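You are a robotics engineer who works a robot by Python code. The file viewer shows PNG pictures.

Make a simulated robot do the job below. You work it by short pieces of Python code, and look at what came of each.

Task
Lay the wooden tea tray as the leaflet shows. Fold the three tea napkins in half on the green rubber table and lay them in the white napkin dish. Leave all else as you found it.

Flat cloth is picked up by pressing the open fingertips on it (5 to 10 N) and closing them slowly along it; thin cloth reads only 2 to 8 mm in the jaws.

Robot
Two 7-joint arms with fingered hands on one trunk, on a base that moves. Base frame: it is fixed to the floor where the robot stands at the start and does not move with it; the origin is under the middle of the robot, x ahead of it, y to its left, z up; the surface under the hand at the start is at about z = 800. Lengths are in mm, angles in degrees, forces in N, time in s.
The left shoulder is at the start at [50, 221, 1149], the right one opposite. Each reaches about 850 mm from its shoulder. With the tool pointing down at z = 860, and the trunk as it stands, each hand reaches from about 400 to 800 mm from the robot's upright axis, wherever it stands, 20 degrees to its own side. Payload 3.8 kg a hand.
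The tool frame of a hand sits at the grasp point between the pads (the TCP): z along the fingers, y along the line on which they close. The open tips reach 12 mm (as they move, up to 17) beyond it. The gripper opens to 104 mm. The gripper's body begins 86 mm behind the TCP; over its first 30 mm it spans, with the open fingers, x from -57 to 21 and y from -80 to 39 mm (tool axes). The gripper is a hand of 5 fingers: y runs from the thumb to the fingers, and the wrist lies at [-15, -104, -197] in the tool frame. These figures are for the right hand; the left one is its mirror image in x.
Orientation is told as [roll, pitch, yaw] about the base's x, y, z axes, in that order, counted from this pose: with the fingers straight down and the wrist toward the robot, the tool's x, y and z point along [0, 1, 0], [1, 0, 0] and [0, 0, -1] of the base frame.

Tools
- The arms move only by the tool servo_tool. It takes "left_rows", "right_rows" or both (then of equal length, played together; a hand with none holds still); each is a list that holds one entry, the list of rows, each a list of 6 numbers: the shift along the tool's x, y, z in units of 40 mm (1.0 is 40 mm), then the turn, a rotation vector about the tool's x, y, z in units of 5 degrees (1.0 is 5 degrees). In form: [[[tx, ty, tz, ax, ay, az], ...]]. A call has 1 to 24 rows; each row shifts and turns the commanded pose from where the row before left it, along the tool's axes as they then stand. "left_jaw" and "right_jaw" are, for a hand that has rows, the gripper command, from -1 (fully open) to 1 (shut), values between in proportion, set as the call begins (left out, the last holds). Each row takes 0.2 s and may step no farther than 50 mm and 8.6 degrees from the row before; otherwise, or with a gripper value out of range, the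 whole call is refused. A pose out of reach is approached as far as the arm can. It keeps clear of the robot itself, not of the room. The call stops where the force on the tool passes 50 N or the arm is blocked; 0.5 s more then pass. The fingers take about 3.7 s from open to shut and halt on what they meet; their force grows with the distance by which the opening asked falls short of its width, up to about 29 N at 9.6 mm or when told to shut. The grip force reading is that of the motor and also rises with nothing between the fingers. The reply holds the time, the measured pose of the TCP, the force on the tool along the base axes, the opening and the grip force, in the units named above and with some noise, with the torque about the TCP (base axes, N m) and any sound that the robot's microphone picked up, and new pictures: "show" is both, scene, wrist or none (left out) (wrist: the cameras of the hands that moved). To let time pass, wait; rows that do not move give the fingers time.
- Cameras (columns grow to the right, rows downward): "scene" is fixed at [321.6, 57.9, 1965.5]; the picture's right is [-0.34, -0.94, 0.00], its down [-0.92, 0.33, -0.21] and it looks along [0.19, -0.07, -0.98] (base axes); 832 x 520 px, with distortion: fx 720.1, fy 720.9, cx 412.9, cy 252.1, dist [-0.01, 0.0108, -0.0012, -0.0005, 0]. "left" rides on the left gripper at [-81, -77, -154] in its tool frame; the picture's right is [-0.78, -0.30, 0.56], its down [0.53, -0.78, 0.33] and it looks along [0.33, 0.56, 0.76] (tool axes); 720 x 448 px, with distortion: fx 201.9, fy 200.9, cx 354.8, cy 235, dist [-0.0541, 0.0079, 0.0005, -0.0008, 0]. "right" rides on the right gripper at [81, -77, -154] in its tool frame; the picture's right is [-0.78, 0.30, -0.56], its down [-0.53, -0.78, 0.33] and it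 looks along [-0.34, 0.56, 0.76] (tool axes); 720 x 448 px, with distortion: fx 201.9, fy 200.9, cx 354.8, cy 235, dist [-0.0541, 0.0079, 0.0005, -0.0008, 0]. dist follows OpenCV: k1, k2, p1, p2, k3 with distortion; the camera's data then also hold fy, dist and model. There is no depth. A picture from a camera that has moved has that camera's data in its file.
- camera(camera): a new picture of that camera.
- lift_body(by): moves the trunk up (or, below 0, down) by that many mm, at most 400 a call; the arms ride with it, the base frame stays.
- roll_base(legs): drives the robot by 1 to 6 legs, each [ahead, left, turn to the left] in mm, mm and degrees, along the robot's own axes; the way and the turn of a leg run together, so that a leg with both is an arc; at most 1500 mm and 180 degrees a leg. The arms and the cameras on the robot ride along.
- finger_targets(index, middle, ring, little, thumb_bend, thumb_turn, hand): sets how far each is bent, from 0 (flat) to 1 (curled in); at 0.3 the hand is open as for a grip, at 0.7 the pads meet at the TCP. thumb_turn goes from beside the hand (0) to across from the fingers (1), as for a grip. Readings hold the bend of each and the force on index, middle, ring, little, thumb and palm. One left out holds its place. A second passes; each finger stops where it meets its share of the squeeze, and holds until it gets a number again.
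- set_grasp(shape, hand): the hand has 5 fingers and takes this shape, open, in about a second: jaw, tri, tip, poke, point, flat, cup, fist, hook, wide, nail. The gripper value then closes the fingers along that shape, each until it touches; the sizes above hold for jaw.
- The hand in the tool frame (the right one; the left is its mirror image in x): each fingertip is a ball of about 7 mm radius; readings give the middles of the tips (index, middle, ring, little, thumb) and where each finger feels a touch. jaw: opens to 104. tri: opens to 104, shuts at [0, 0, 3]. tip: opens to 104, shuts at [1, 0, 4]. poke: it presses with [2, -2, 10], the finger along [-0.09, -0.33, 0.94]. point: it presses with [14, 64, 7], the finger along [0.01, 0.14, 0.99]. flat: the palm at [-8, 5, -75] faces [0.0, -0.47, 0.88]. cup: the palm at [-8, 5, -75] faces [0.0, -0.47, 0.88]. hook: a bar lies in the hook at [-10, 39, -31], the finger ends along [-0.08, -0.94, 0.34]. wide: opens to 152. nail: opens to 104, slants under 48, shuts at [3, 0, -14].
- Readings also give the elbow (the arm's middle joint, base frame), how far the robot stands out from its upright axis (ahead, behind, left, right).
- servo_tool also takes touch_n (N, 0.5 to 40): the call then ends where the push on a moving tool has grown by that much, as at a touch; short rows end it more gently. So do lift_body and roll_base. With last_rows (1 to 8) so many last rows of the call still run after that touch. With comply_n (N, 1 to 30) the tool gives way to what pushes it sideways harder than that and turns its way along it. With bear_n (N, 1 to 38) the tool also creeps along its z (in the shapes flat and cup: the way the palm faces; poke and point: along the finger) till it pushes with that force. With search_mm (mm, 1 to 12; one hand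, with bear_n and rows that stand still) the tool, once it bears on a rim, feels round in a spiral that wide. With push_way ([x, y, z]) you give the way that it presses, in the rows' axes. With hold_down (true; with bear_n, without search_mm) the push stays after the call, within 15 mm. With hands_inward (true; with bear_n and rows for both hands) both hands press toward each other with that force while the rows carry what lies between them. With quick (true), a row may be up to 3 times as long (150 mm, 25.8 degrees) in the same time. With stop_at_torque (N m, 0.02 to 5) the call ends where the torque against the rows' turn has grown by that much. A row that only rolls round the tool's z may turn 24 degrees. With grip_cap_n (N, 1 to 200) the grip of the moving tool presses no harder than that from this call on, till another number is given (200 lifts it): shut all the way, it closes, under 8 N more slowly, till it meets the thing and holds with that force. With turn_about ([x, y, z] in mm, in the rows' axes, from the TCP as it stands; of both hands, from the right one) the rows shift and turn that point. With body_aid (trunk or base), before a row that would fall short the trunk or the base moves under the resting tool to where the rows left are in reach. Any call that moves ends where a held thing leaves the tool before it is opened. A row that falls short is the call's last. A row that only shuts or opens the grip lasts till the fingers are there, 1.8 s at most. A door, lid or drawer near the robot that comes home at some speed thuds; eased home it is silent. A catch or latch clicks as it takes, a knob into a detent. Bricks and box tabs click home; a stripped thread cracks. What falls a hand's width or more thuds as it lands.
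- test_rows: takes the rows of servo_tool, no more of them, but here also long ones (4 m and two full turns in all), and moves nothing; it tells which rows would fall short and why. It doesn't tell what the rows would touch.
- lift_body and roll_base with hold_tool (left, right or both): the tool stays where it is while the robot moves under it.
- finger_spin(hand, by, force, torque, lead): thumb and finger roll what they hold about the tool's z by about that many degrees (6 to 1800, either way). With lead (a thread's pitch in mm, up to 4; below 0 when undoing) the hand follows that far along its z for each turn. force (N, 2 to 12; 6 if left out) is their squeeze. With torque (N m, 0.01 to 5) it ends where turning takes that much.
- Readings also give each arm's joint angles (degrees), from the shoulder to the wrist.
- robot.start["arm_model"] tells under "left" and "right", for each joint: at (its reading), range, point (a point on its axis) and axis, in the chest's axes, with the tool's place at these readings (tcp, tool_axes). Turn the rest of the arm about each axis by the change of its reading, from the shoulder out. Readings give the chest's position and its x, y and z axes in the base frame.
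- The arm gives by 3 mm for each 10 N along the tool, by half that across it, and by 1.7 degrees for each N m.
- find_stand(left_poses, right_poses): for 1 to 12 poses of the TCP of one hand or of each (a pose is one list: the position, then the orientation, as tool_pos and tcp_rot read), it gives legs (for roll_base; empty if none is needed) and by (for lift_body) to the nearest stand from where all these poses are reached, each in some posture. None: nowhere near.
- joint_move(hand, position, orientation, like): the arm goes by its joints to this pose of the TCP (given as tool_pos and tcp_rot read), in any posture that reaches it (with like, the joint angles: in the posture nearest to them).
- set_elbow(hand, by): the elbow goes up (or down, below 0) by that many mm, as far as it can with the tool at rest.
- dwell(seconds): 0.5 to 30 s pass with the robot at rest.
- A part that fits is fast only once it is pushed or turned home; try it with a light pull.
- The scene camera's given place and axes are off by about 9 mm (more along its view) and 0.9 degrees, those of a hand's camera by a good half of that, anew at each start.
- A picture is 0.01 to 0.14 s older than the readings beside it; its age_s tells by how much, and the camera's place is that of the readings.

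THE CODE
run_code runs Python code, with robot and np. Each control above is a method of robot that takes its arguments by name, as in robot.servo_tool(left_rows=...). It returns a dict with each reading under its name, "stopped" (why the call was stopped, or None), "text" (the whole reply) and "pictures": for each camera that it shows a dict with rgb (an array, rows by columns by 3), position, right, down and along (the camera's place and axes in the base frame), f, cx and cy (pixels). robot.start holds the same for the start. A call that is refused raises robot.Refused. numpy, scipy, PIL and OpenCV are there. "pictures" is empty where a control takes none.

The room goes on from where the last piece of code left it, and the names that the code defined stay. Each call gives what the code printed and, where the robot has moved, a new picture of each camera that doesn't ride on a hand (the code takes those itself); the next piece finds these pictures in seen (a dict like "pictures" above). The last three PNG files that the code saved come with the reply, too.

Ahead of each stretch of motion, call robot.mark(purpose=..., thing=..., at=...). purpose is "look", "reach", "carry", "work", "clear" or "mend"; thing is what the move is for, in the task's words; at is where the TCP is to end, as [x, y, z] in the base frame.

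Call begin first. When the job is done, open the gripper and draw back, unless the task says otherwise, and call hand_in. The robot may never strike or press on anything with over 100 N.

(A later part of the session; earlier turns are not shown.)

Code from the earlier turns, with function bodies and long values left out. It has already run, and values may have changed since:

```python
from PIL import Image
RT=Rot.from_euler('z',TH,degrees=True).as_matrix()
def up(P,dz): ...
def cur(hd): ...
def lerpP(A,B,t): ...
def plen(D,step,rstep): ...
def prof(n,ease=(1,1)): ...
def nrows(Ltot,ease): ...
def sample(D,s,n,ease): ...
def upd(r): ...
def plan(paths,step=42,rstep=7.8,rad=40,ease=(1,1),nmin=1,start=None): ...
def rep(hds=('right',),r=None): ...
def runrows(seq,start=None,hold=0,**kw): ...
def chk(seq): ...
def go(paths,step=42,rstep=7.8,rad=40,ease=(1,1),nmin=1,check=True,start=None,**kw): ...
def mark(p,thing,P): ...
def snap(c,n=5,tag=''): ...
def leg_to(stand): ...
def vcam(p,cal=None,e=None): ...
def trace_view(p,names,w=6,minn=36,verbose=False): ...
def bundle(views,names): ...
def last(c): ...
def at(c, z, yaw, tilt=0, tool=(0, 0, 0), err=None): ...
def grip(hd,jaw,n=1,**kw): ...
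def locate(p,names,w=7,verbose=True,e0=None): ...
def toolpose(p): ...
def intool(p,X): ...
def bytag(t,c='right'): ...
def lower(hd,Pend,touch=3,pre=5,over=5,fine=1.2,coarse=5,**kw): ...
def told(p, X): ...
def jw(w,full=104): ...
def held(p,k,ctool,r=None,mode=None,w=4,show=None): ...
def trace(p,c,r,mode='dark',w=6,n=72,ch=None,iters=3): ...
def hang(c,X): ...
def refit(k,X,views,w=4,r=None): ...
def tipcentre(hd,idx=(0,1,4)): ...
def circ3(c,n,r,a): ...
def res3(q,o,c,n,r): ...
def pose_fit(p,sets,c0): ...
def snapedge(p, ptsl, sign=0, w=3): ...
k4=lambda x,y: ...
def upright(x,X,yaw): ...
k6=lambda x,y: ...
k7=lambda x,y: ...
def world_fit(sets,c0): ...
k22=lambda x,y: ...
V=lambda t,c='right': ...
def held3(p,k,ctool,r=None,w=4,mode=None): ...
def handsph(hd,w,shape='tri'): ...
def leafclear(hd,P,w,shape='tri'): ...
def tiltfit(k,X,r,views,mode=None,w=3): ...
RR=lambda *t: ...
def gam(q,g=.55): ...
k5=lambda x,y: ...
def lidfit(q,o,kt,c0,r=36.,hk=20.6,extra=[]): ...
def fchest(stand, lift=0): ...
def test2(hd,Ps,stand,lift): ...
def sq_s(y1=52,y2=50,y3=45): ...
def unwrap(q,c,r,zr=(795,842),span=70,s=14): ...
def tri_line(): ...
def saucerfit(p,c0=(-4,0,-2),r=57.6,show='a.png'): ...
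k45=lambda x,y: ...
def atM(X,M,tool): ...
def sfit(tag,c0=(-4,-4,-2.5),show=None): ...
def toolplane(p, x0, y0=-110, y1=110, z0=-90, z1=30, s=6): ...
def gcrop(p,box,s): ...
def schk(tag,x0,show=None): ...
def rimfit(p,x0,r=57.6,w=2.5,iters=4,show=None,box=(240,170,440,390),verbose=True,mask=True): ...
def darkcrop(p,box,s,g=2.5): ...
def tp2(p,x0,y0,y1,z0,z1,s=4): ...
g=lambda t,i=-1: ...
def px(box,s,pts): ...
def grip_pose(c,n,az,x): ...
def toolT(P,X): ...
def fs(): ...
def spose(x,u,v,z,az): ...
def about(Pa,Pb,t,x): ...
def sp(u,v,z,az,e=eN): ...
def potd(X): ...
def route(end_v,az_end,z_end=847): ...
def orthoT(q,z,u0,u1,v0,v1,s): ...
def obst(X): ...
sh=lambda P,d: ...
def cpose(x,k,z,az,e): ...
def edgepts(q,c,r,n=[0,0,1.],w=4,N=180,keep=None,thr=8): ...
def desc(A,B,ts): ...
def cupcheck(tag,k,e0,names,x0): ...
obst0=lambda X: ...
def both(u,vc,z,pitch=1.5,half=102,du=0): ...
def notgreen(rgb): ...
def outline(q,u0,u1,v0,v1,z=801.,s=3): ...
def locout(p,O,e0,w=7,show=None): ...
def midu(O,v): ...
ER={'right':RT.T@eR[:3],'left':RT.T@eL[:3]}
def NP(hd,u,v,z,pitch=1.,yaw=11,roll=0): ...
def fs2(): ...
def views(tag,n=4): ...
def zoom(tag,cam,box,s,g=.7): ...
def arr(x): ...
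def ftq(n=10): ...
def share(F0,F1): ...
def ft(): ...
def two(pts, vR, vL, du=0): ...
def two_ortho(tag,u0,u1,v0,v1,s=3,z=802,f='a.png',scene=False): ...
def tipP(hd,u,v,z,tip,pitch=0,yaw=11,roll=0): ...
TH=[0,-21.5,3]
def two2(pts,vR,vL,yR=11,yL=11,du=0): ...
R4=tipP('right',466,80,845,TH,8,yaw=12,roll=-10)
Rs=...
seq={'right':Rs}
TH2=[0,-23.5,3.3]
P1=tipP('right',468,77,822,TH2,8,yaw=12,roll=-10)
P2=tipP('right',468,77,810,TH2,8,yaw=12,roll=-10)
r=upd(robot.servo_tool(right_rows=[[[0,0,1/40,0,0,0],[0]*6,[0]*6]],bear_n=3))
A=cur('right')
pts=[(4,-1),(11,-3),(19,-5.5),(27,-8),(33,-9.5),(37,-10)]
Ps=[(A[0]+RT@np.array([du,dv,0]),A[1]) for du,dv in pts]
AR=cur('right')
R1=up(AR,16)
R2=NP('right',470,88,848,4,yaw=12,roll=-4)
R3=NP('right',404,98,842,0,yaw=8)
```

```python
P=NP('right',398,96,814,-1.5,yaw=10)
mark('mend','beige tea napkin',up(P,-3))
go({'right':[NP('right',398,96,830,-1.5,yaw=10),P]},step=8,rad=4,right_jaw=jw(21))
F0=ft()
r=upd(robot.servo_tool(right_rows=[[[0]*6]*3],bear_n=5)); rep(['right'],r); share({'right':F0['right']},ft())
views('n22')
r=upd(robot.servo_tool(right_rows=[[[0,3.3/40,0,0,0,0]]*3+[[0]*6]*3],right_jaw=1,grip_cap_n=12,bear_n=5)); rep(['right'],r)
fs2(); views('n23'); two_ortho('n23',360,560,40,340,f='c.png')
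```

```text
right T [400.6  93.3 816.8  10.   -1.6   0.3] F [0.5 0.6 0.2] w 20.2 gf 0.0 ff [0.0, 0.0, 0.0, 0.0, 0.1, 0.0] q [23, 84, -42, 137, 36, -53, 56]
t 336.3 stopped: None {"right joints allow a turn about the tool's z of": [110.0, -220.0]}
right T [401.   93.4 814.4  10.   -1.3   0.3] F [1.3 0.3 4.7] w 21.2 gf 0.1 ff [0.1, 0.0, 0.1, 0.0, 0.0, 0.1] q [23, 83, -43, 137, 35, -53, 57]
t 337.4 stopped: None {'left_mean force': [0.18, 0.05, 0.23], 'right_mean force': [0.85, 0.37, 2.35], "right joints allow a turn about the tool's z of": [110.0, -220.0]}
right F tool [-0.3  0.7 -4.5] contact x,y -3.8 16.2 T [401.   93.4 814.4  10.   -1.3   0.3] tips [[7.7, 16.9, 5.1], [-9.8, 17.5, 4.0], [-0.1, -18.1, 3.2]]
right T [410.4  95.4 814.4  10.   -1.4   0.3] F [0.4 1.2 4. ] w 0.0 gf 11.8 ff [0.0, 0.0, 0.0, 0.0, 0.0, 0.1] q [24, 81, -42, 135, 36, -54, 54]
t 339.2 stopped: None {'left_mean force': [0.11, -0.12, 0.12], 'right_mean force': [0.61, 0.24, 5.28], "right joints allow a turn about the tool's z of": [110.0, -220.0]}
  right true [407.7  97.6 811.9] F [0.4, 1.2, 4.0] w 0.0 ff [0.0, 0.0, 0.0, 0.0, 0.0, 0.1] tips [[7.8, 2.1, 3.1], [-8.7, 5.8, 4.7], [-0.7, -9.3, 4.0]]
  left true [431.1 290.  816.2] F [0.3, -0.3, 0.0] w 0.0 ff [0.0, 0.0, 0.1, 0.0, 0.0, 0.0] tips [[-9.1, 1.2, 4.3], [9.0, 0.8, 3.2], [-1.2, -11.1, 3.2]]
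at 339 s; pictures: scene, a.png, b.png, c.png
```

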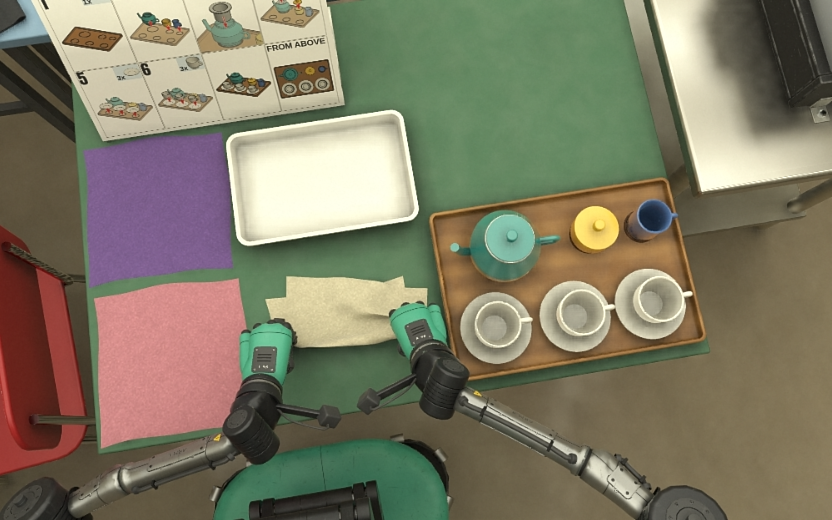

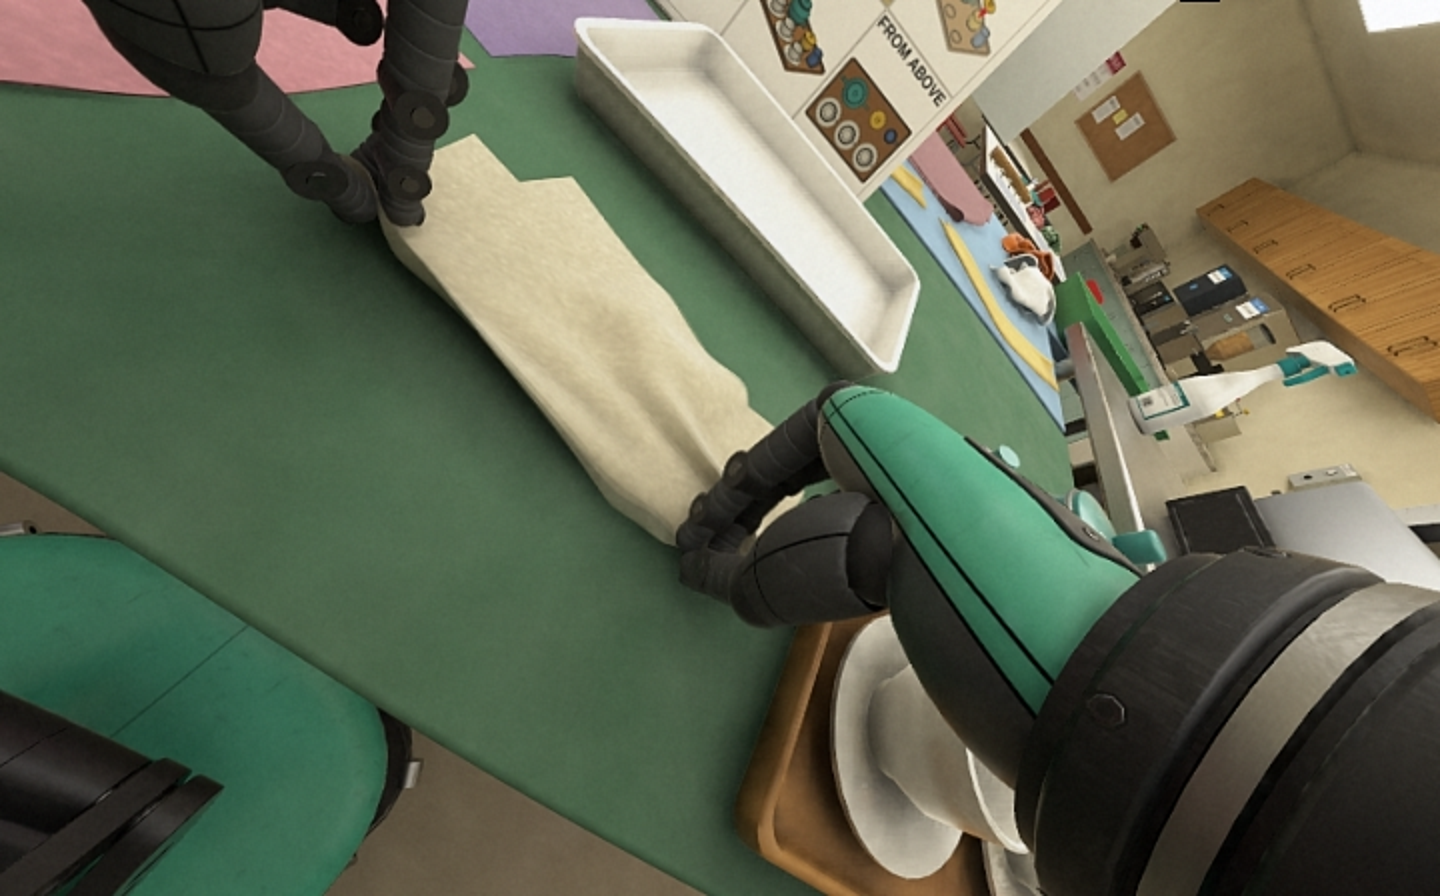

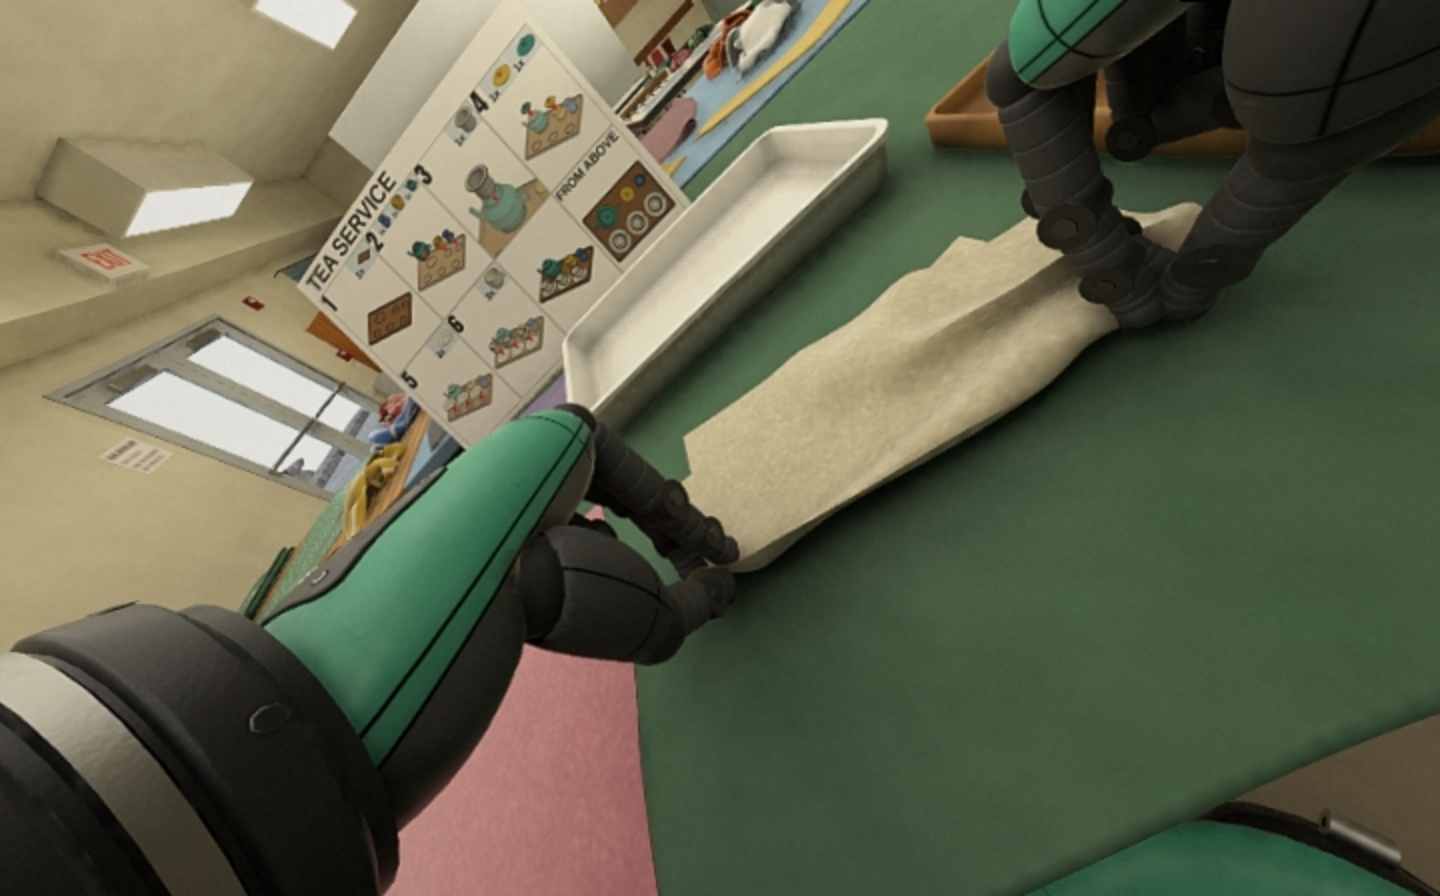

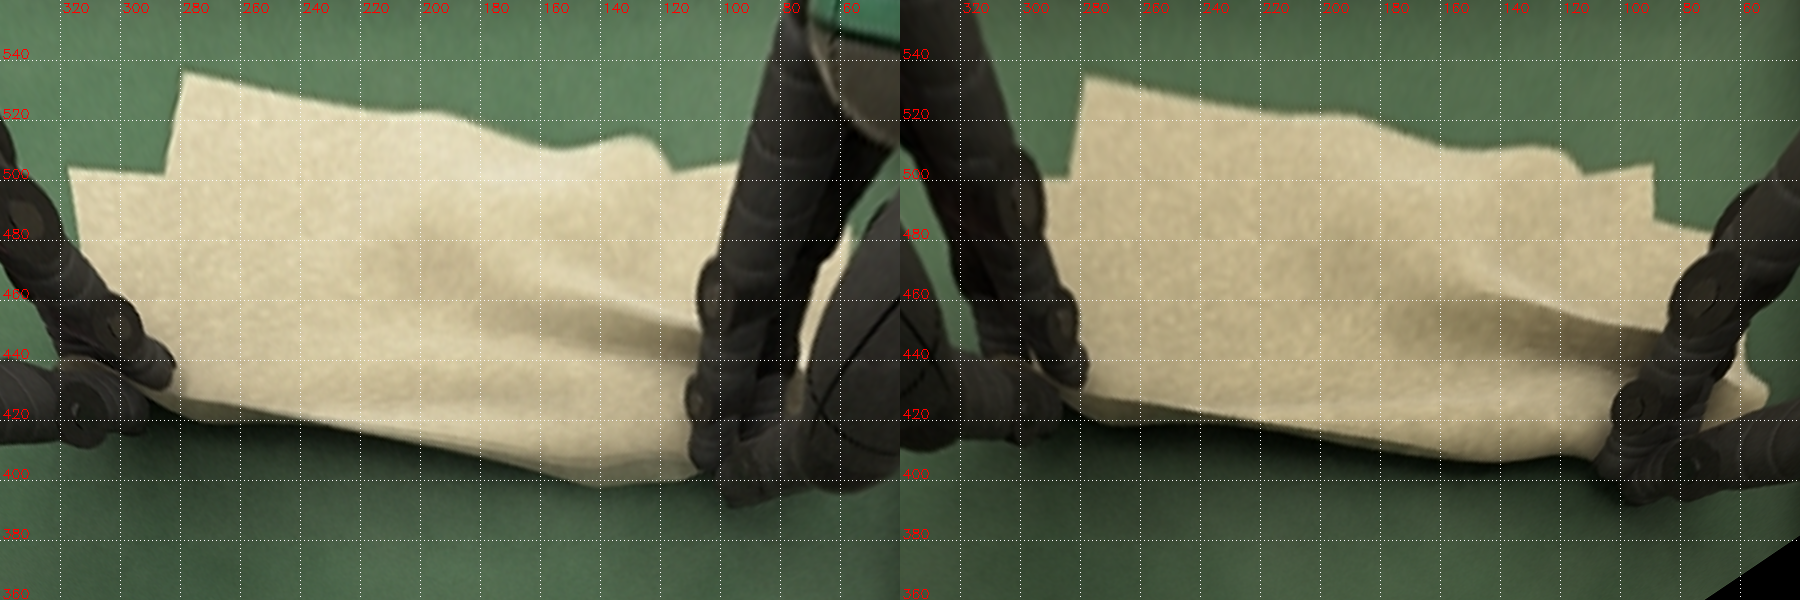

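```python
a=zoom('n22','left',(490,80,670,190),5.3); b=zoom('n23','left',(490,80,670,190),5.3)
Image.fromarray(np.hstack([a,b])).save('a.png')
a=zoom('n22','right',(290,190,430,320),6.8); b=zoom('n23','right',(290,190,430,320),6.8)
Image.fromarray(np.hstack([a,b])).save('b.png')
Image.fromarray(orthoT(vcam(bytag('n23','scene')),803,360,580,30,340,4)).save('c.png')
```

```text
at 339 s; pictures: a.png, b.png, c.png
```

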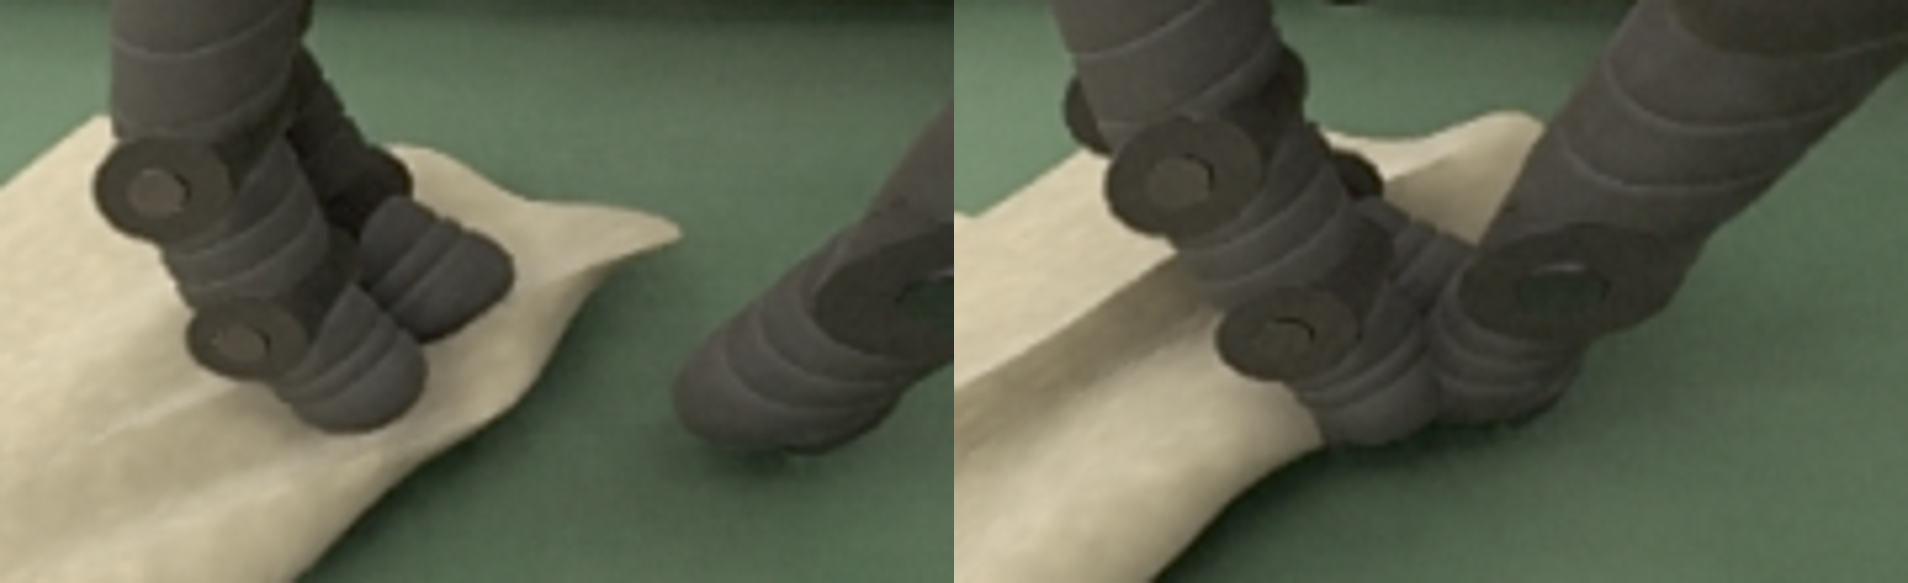

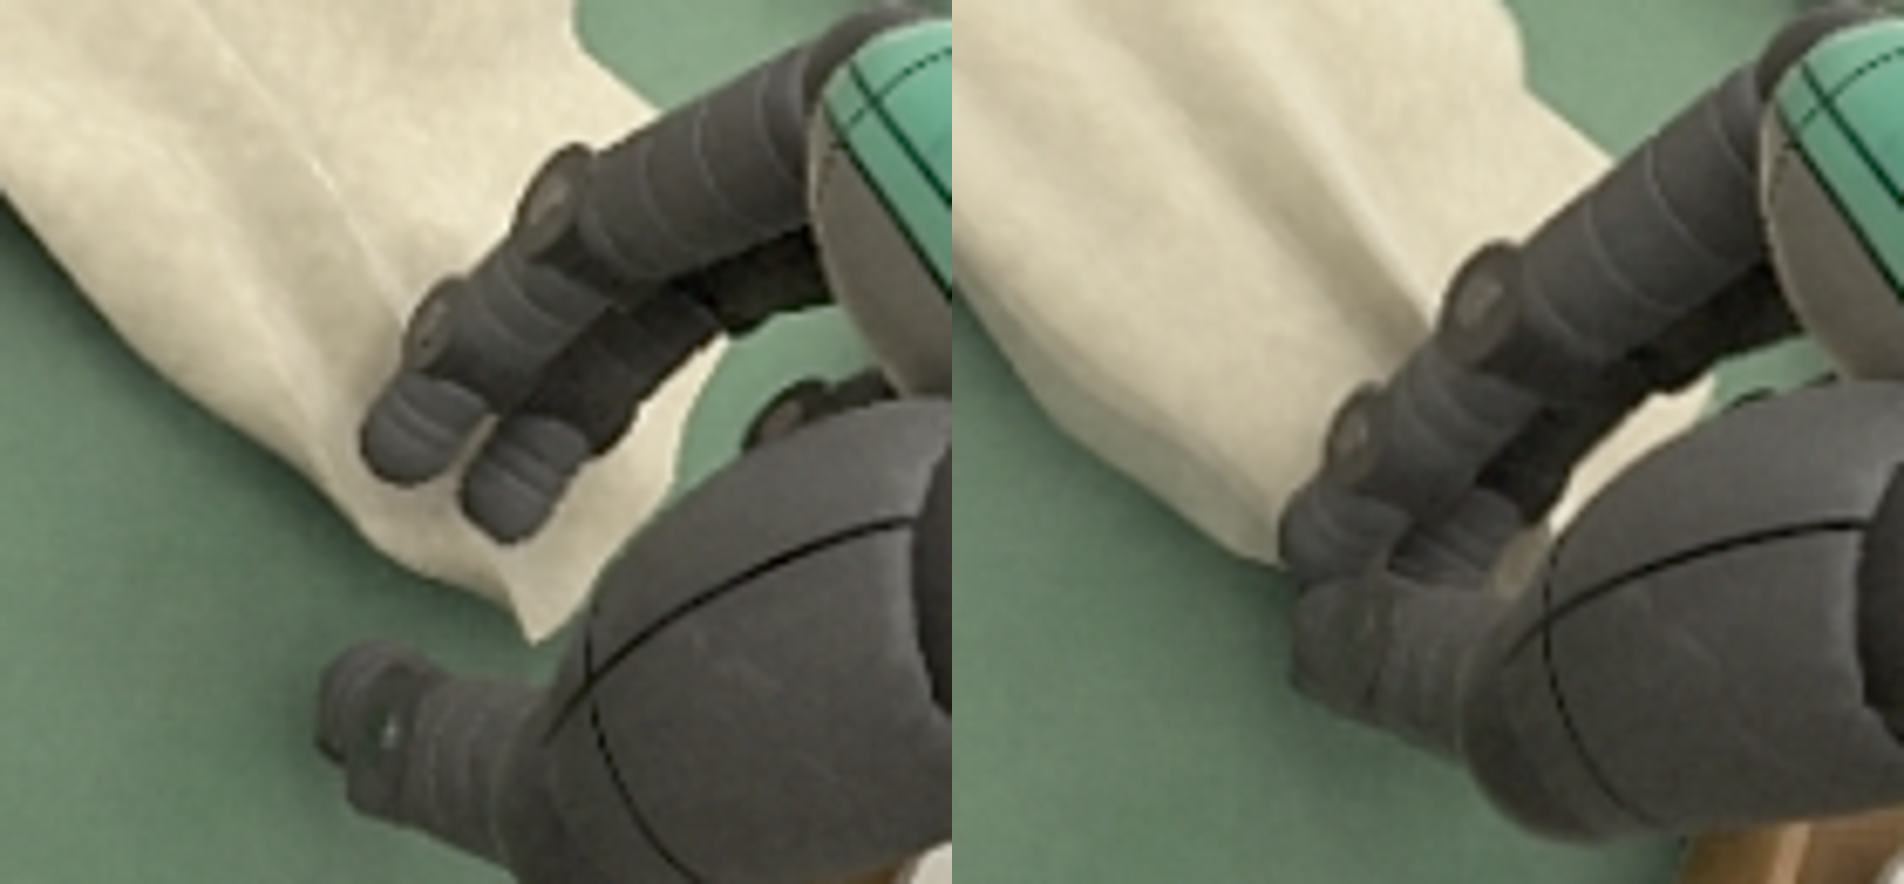

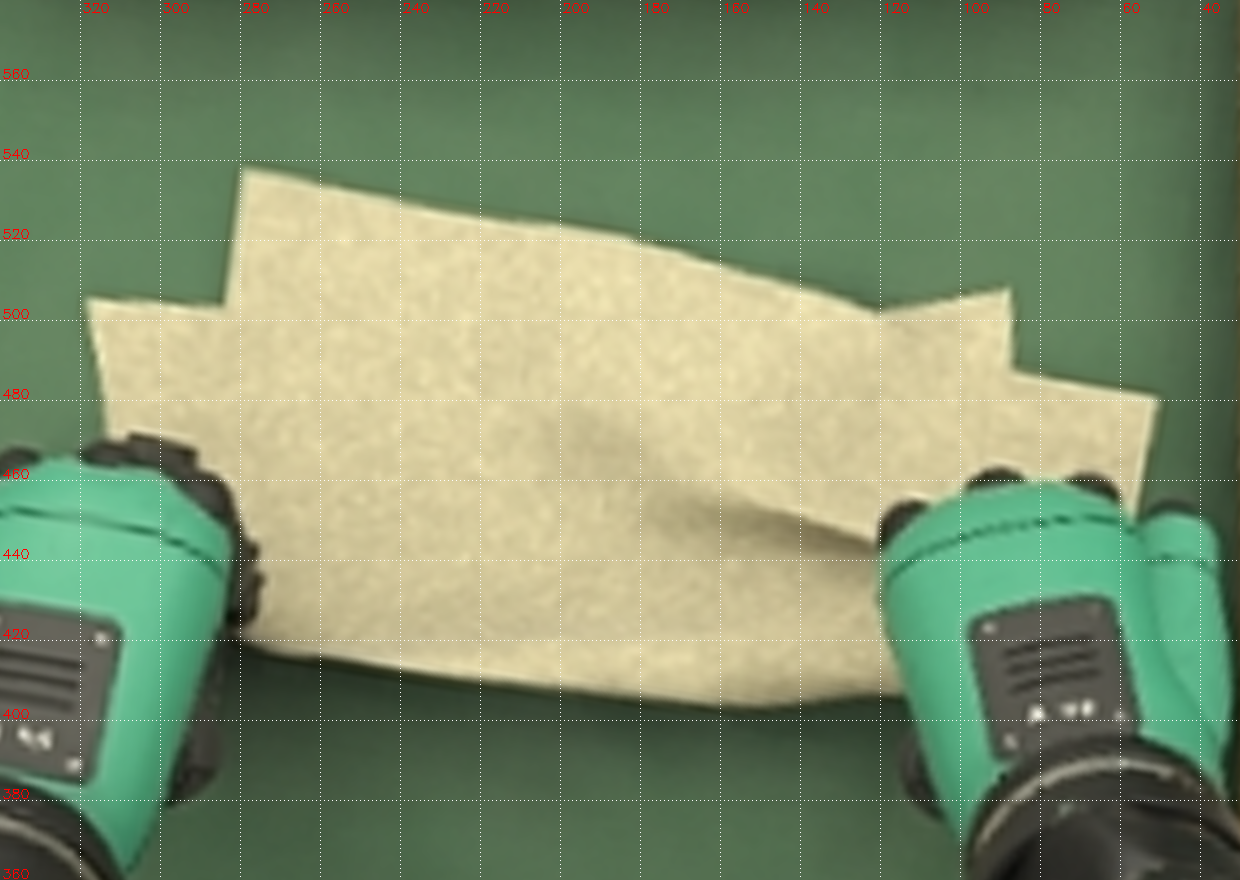

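```python
AR=cur('right')
R1=up(AR,14); R2=NP('right',425,92,846,2,yaw=11,roll=-2); R3=tipP('right',462,71,838,TH2,5,yaw=12,roll=-8)
mark('mend','beige tea napkin',up(R3,-30))
go({'right':[R1,R2,R3]},step=15,rad=10,right_jaw=jw(31))
fs2(); views('n24'); two_ortho('n24',360,560,30,330,f='c.png')
```

```text
right T [487.4  74.3 842.9  11.9   4.6  -8.2] F [0.4 0.5 0. ] w 30.4 gf 0.0 ff [0.1, 0.0, 0.1, 0.0, 0.0, 0.2] q [31, 71, -41, 127, 33, -60, 43]
t 341.7 stopped: None {"right joints allow a turn about the tool's z of": [70.0, -210.0]}
  right true [484.7  76.5 840.4] F [0.4, 0.5, 0.0] w 30.4 ff [0.1, 0.0, 0.1, 0.0, 0.0, 0.2] tips [[9.4, 23.4, 4.3], [-8.4, 23.3, 4.1], [-0.1, -23.6, 2.9]]
  left true [431.5 290.  816. ] F [0.6, 0.1, -0.2] w 0.0 ff [0.0, 0.0, 0.1, 0.0, 0.0, 0.1] tips [[-9.1, 1.2, 4.3], [9.0, 0.8, 3.2], [-1.2, -11.1, 3.2]]
at 342 s; pictures: scene, a.png, b.png, c.png
```

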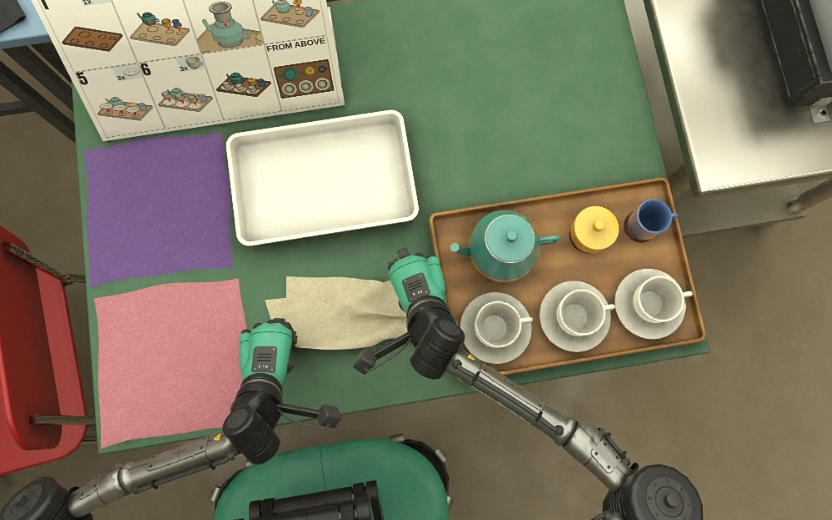

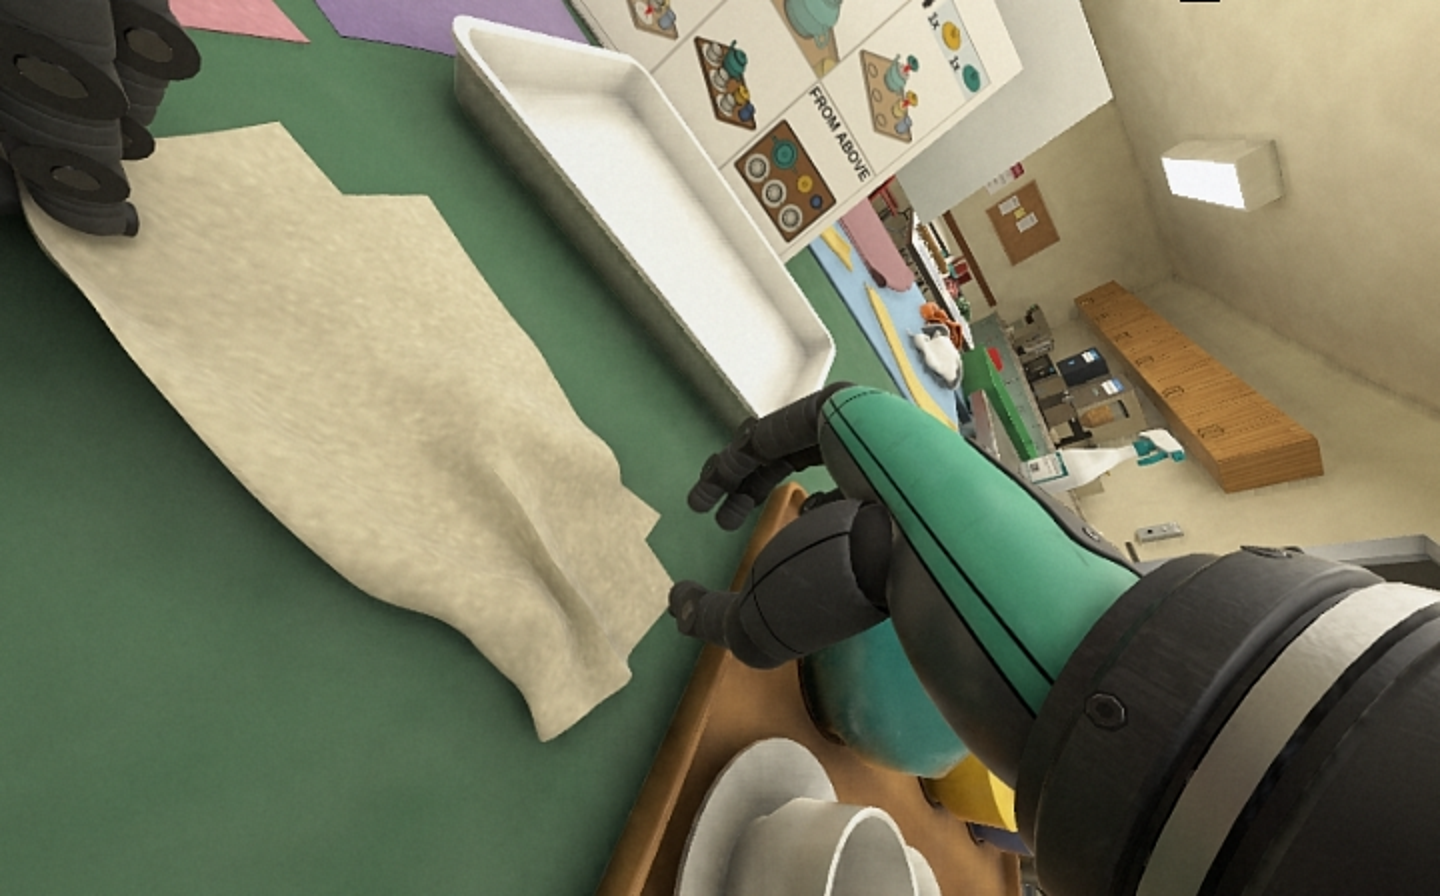

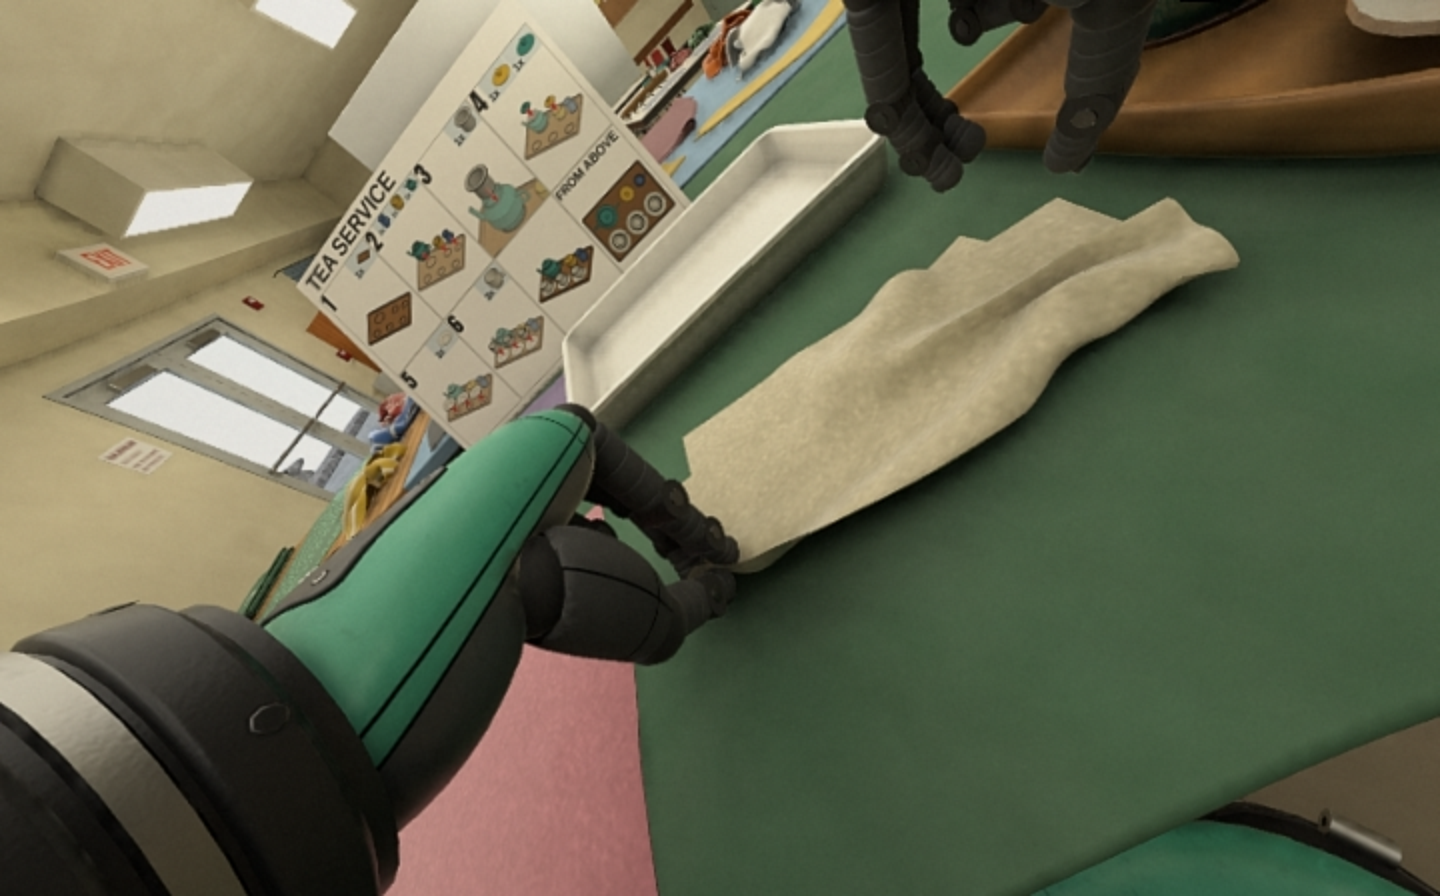

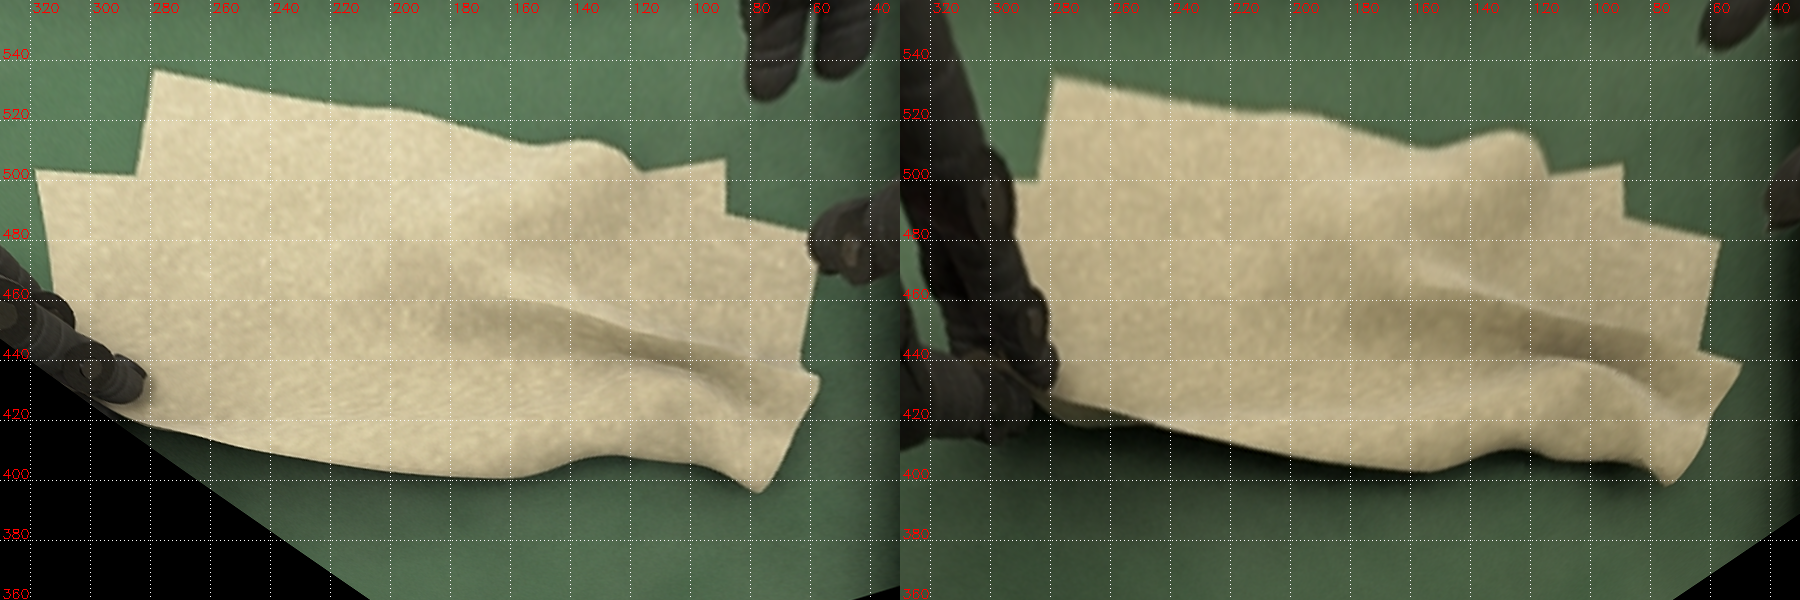

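```python
P1=tipP('right',461,75,822,TH2,5,yaw=12,roll=-9); P2=tipP('right',461,75,810,TH2,5,yaw=12,roll=-9)
go({'right':[P1,P2]},step=10,rad=3)
r=upd(robot.servo_tool(right_rows=[[[0,0,2/40,0,0,0],[0]*6,[0]*6]],bear_n=6)); rep(['right'],r)
A=cur('right'); print(toolT(A,TH2)+ER['right'])
pts=[(4,0),(10,-.5),(17,-1.3),(24,-2.2),(31,-3),(37,-4),(42,-4.6),(44,-5)]
Ps=[(A[0]+RT@np.array([du,dv,-du*.02]),A[1]) for du,dv in pts]
mark('mend','beige tea napkin',Ps[-1])
runrows({'right':Ps},bear_n=6)
fs2(); views('n25'); two_ortho('n25',360,560,30,330,f='c.png')
```

```text
right T [486.1  77.9 818.   12.2   5.1  -9. ] F [ 0.4  0.5 -0.2] w 30.4 gf 0.0 ff [0.0, 0.0, 0.1, 0.0, 0.0, 0.1] q [29, 69, -43, 126, 27, -58, 44]
t 343.2 stopped: None {"right joints allow a turn about the tool's z of": [70.0, -210.0]}
right T [486.6  77.9 816.   12.1   5.1  -9. ] F [-1.5  2.3  9.3] w 30.8 gf 0.0 ff [0.0, 0.0, 0.0, 0.0, 5.7, 0.0] q [29, 69, -43, 125, 27, -58, 44]
t 344.1 stopped: None {'left_mean force': [0.27, 0.12, -0.13], 'right_mean force': [-1.08, 1.74, 6.97], 'right_touch': [None, None, None, None, [3.5, -26.5, 12.0]], "right joints allow a turn about the tool's z of": [120.0, -210.0]}
[461.3  74.8 808.1]
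right T [529.9  73.1 815.6  12.1   5.1  -9. ] F [-0.4  1.1  3. ] w 31.0 gf 0.1 ff [0.1, 0.0, 0.1, 0.0, 1.8, 0.1] q [34, 62, -43, 116, 30, -58, 37]
t 346.3 stopped: None {'right_touch': [None, None, None, None, [3.8, -25.0, 11.5]], "right joints allow a turn about the tool's z of": [80.0, -200.0]}
  right true [527.1  75.3 813.1] F [-0.4, 1.1, 3.0] w 31.0 ff [0.1, 0.0, 0.1, 0.0, 1.8, 0.1] tips [[9.4, 23.4, 4.3], [-8.4, 23.3, 4.1], [0.3, -21.8, 2.0]]
  left true [431.3 290.2 816.1] F [-0.1, 0.1, -0.2] w 0.0 ff [0.1, 0.0, 0.1, 0.1, 0.1, 0.1] tips [[-9.1, 1.2, 4.3], [9.0, 1.2, 2.7], [-1.2, -11.1, 3.2]]
at 346 s; pictures: scene, a.png, b.png, c.png
```

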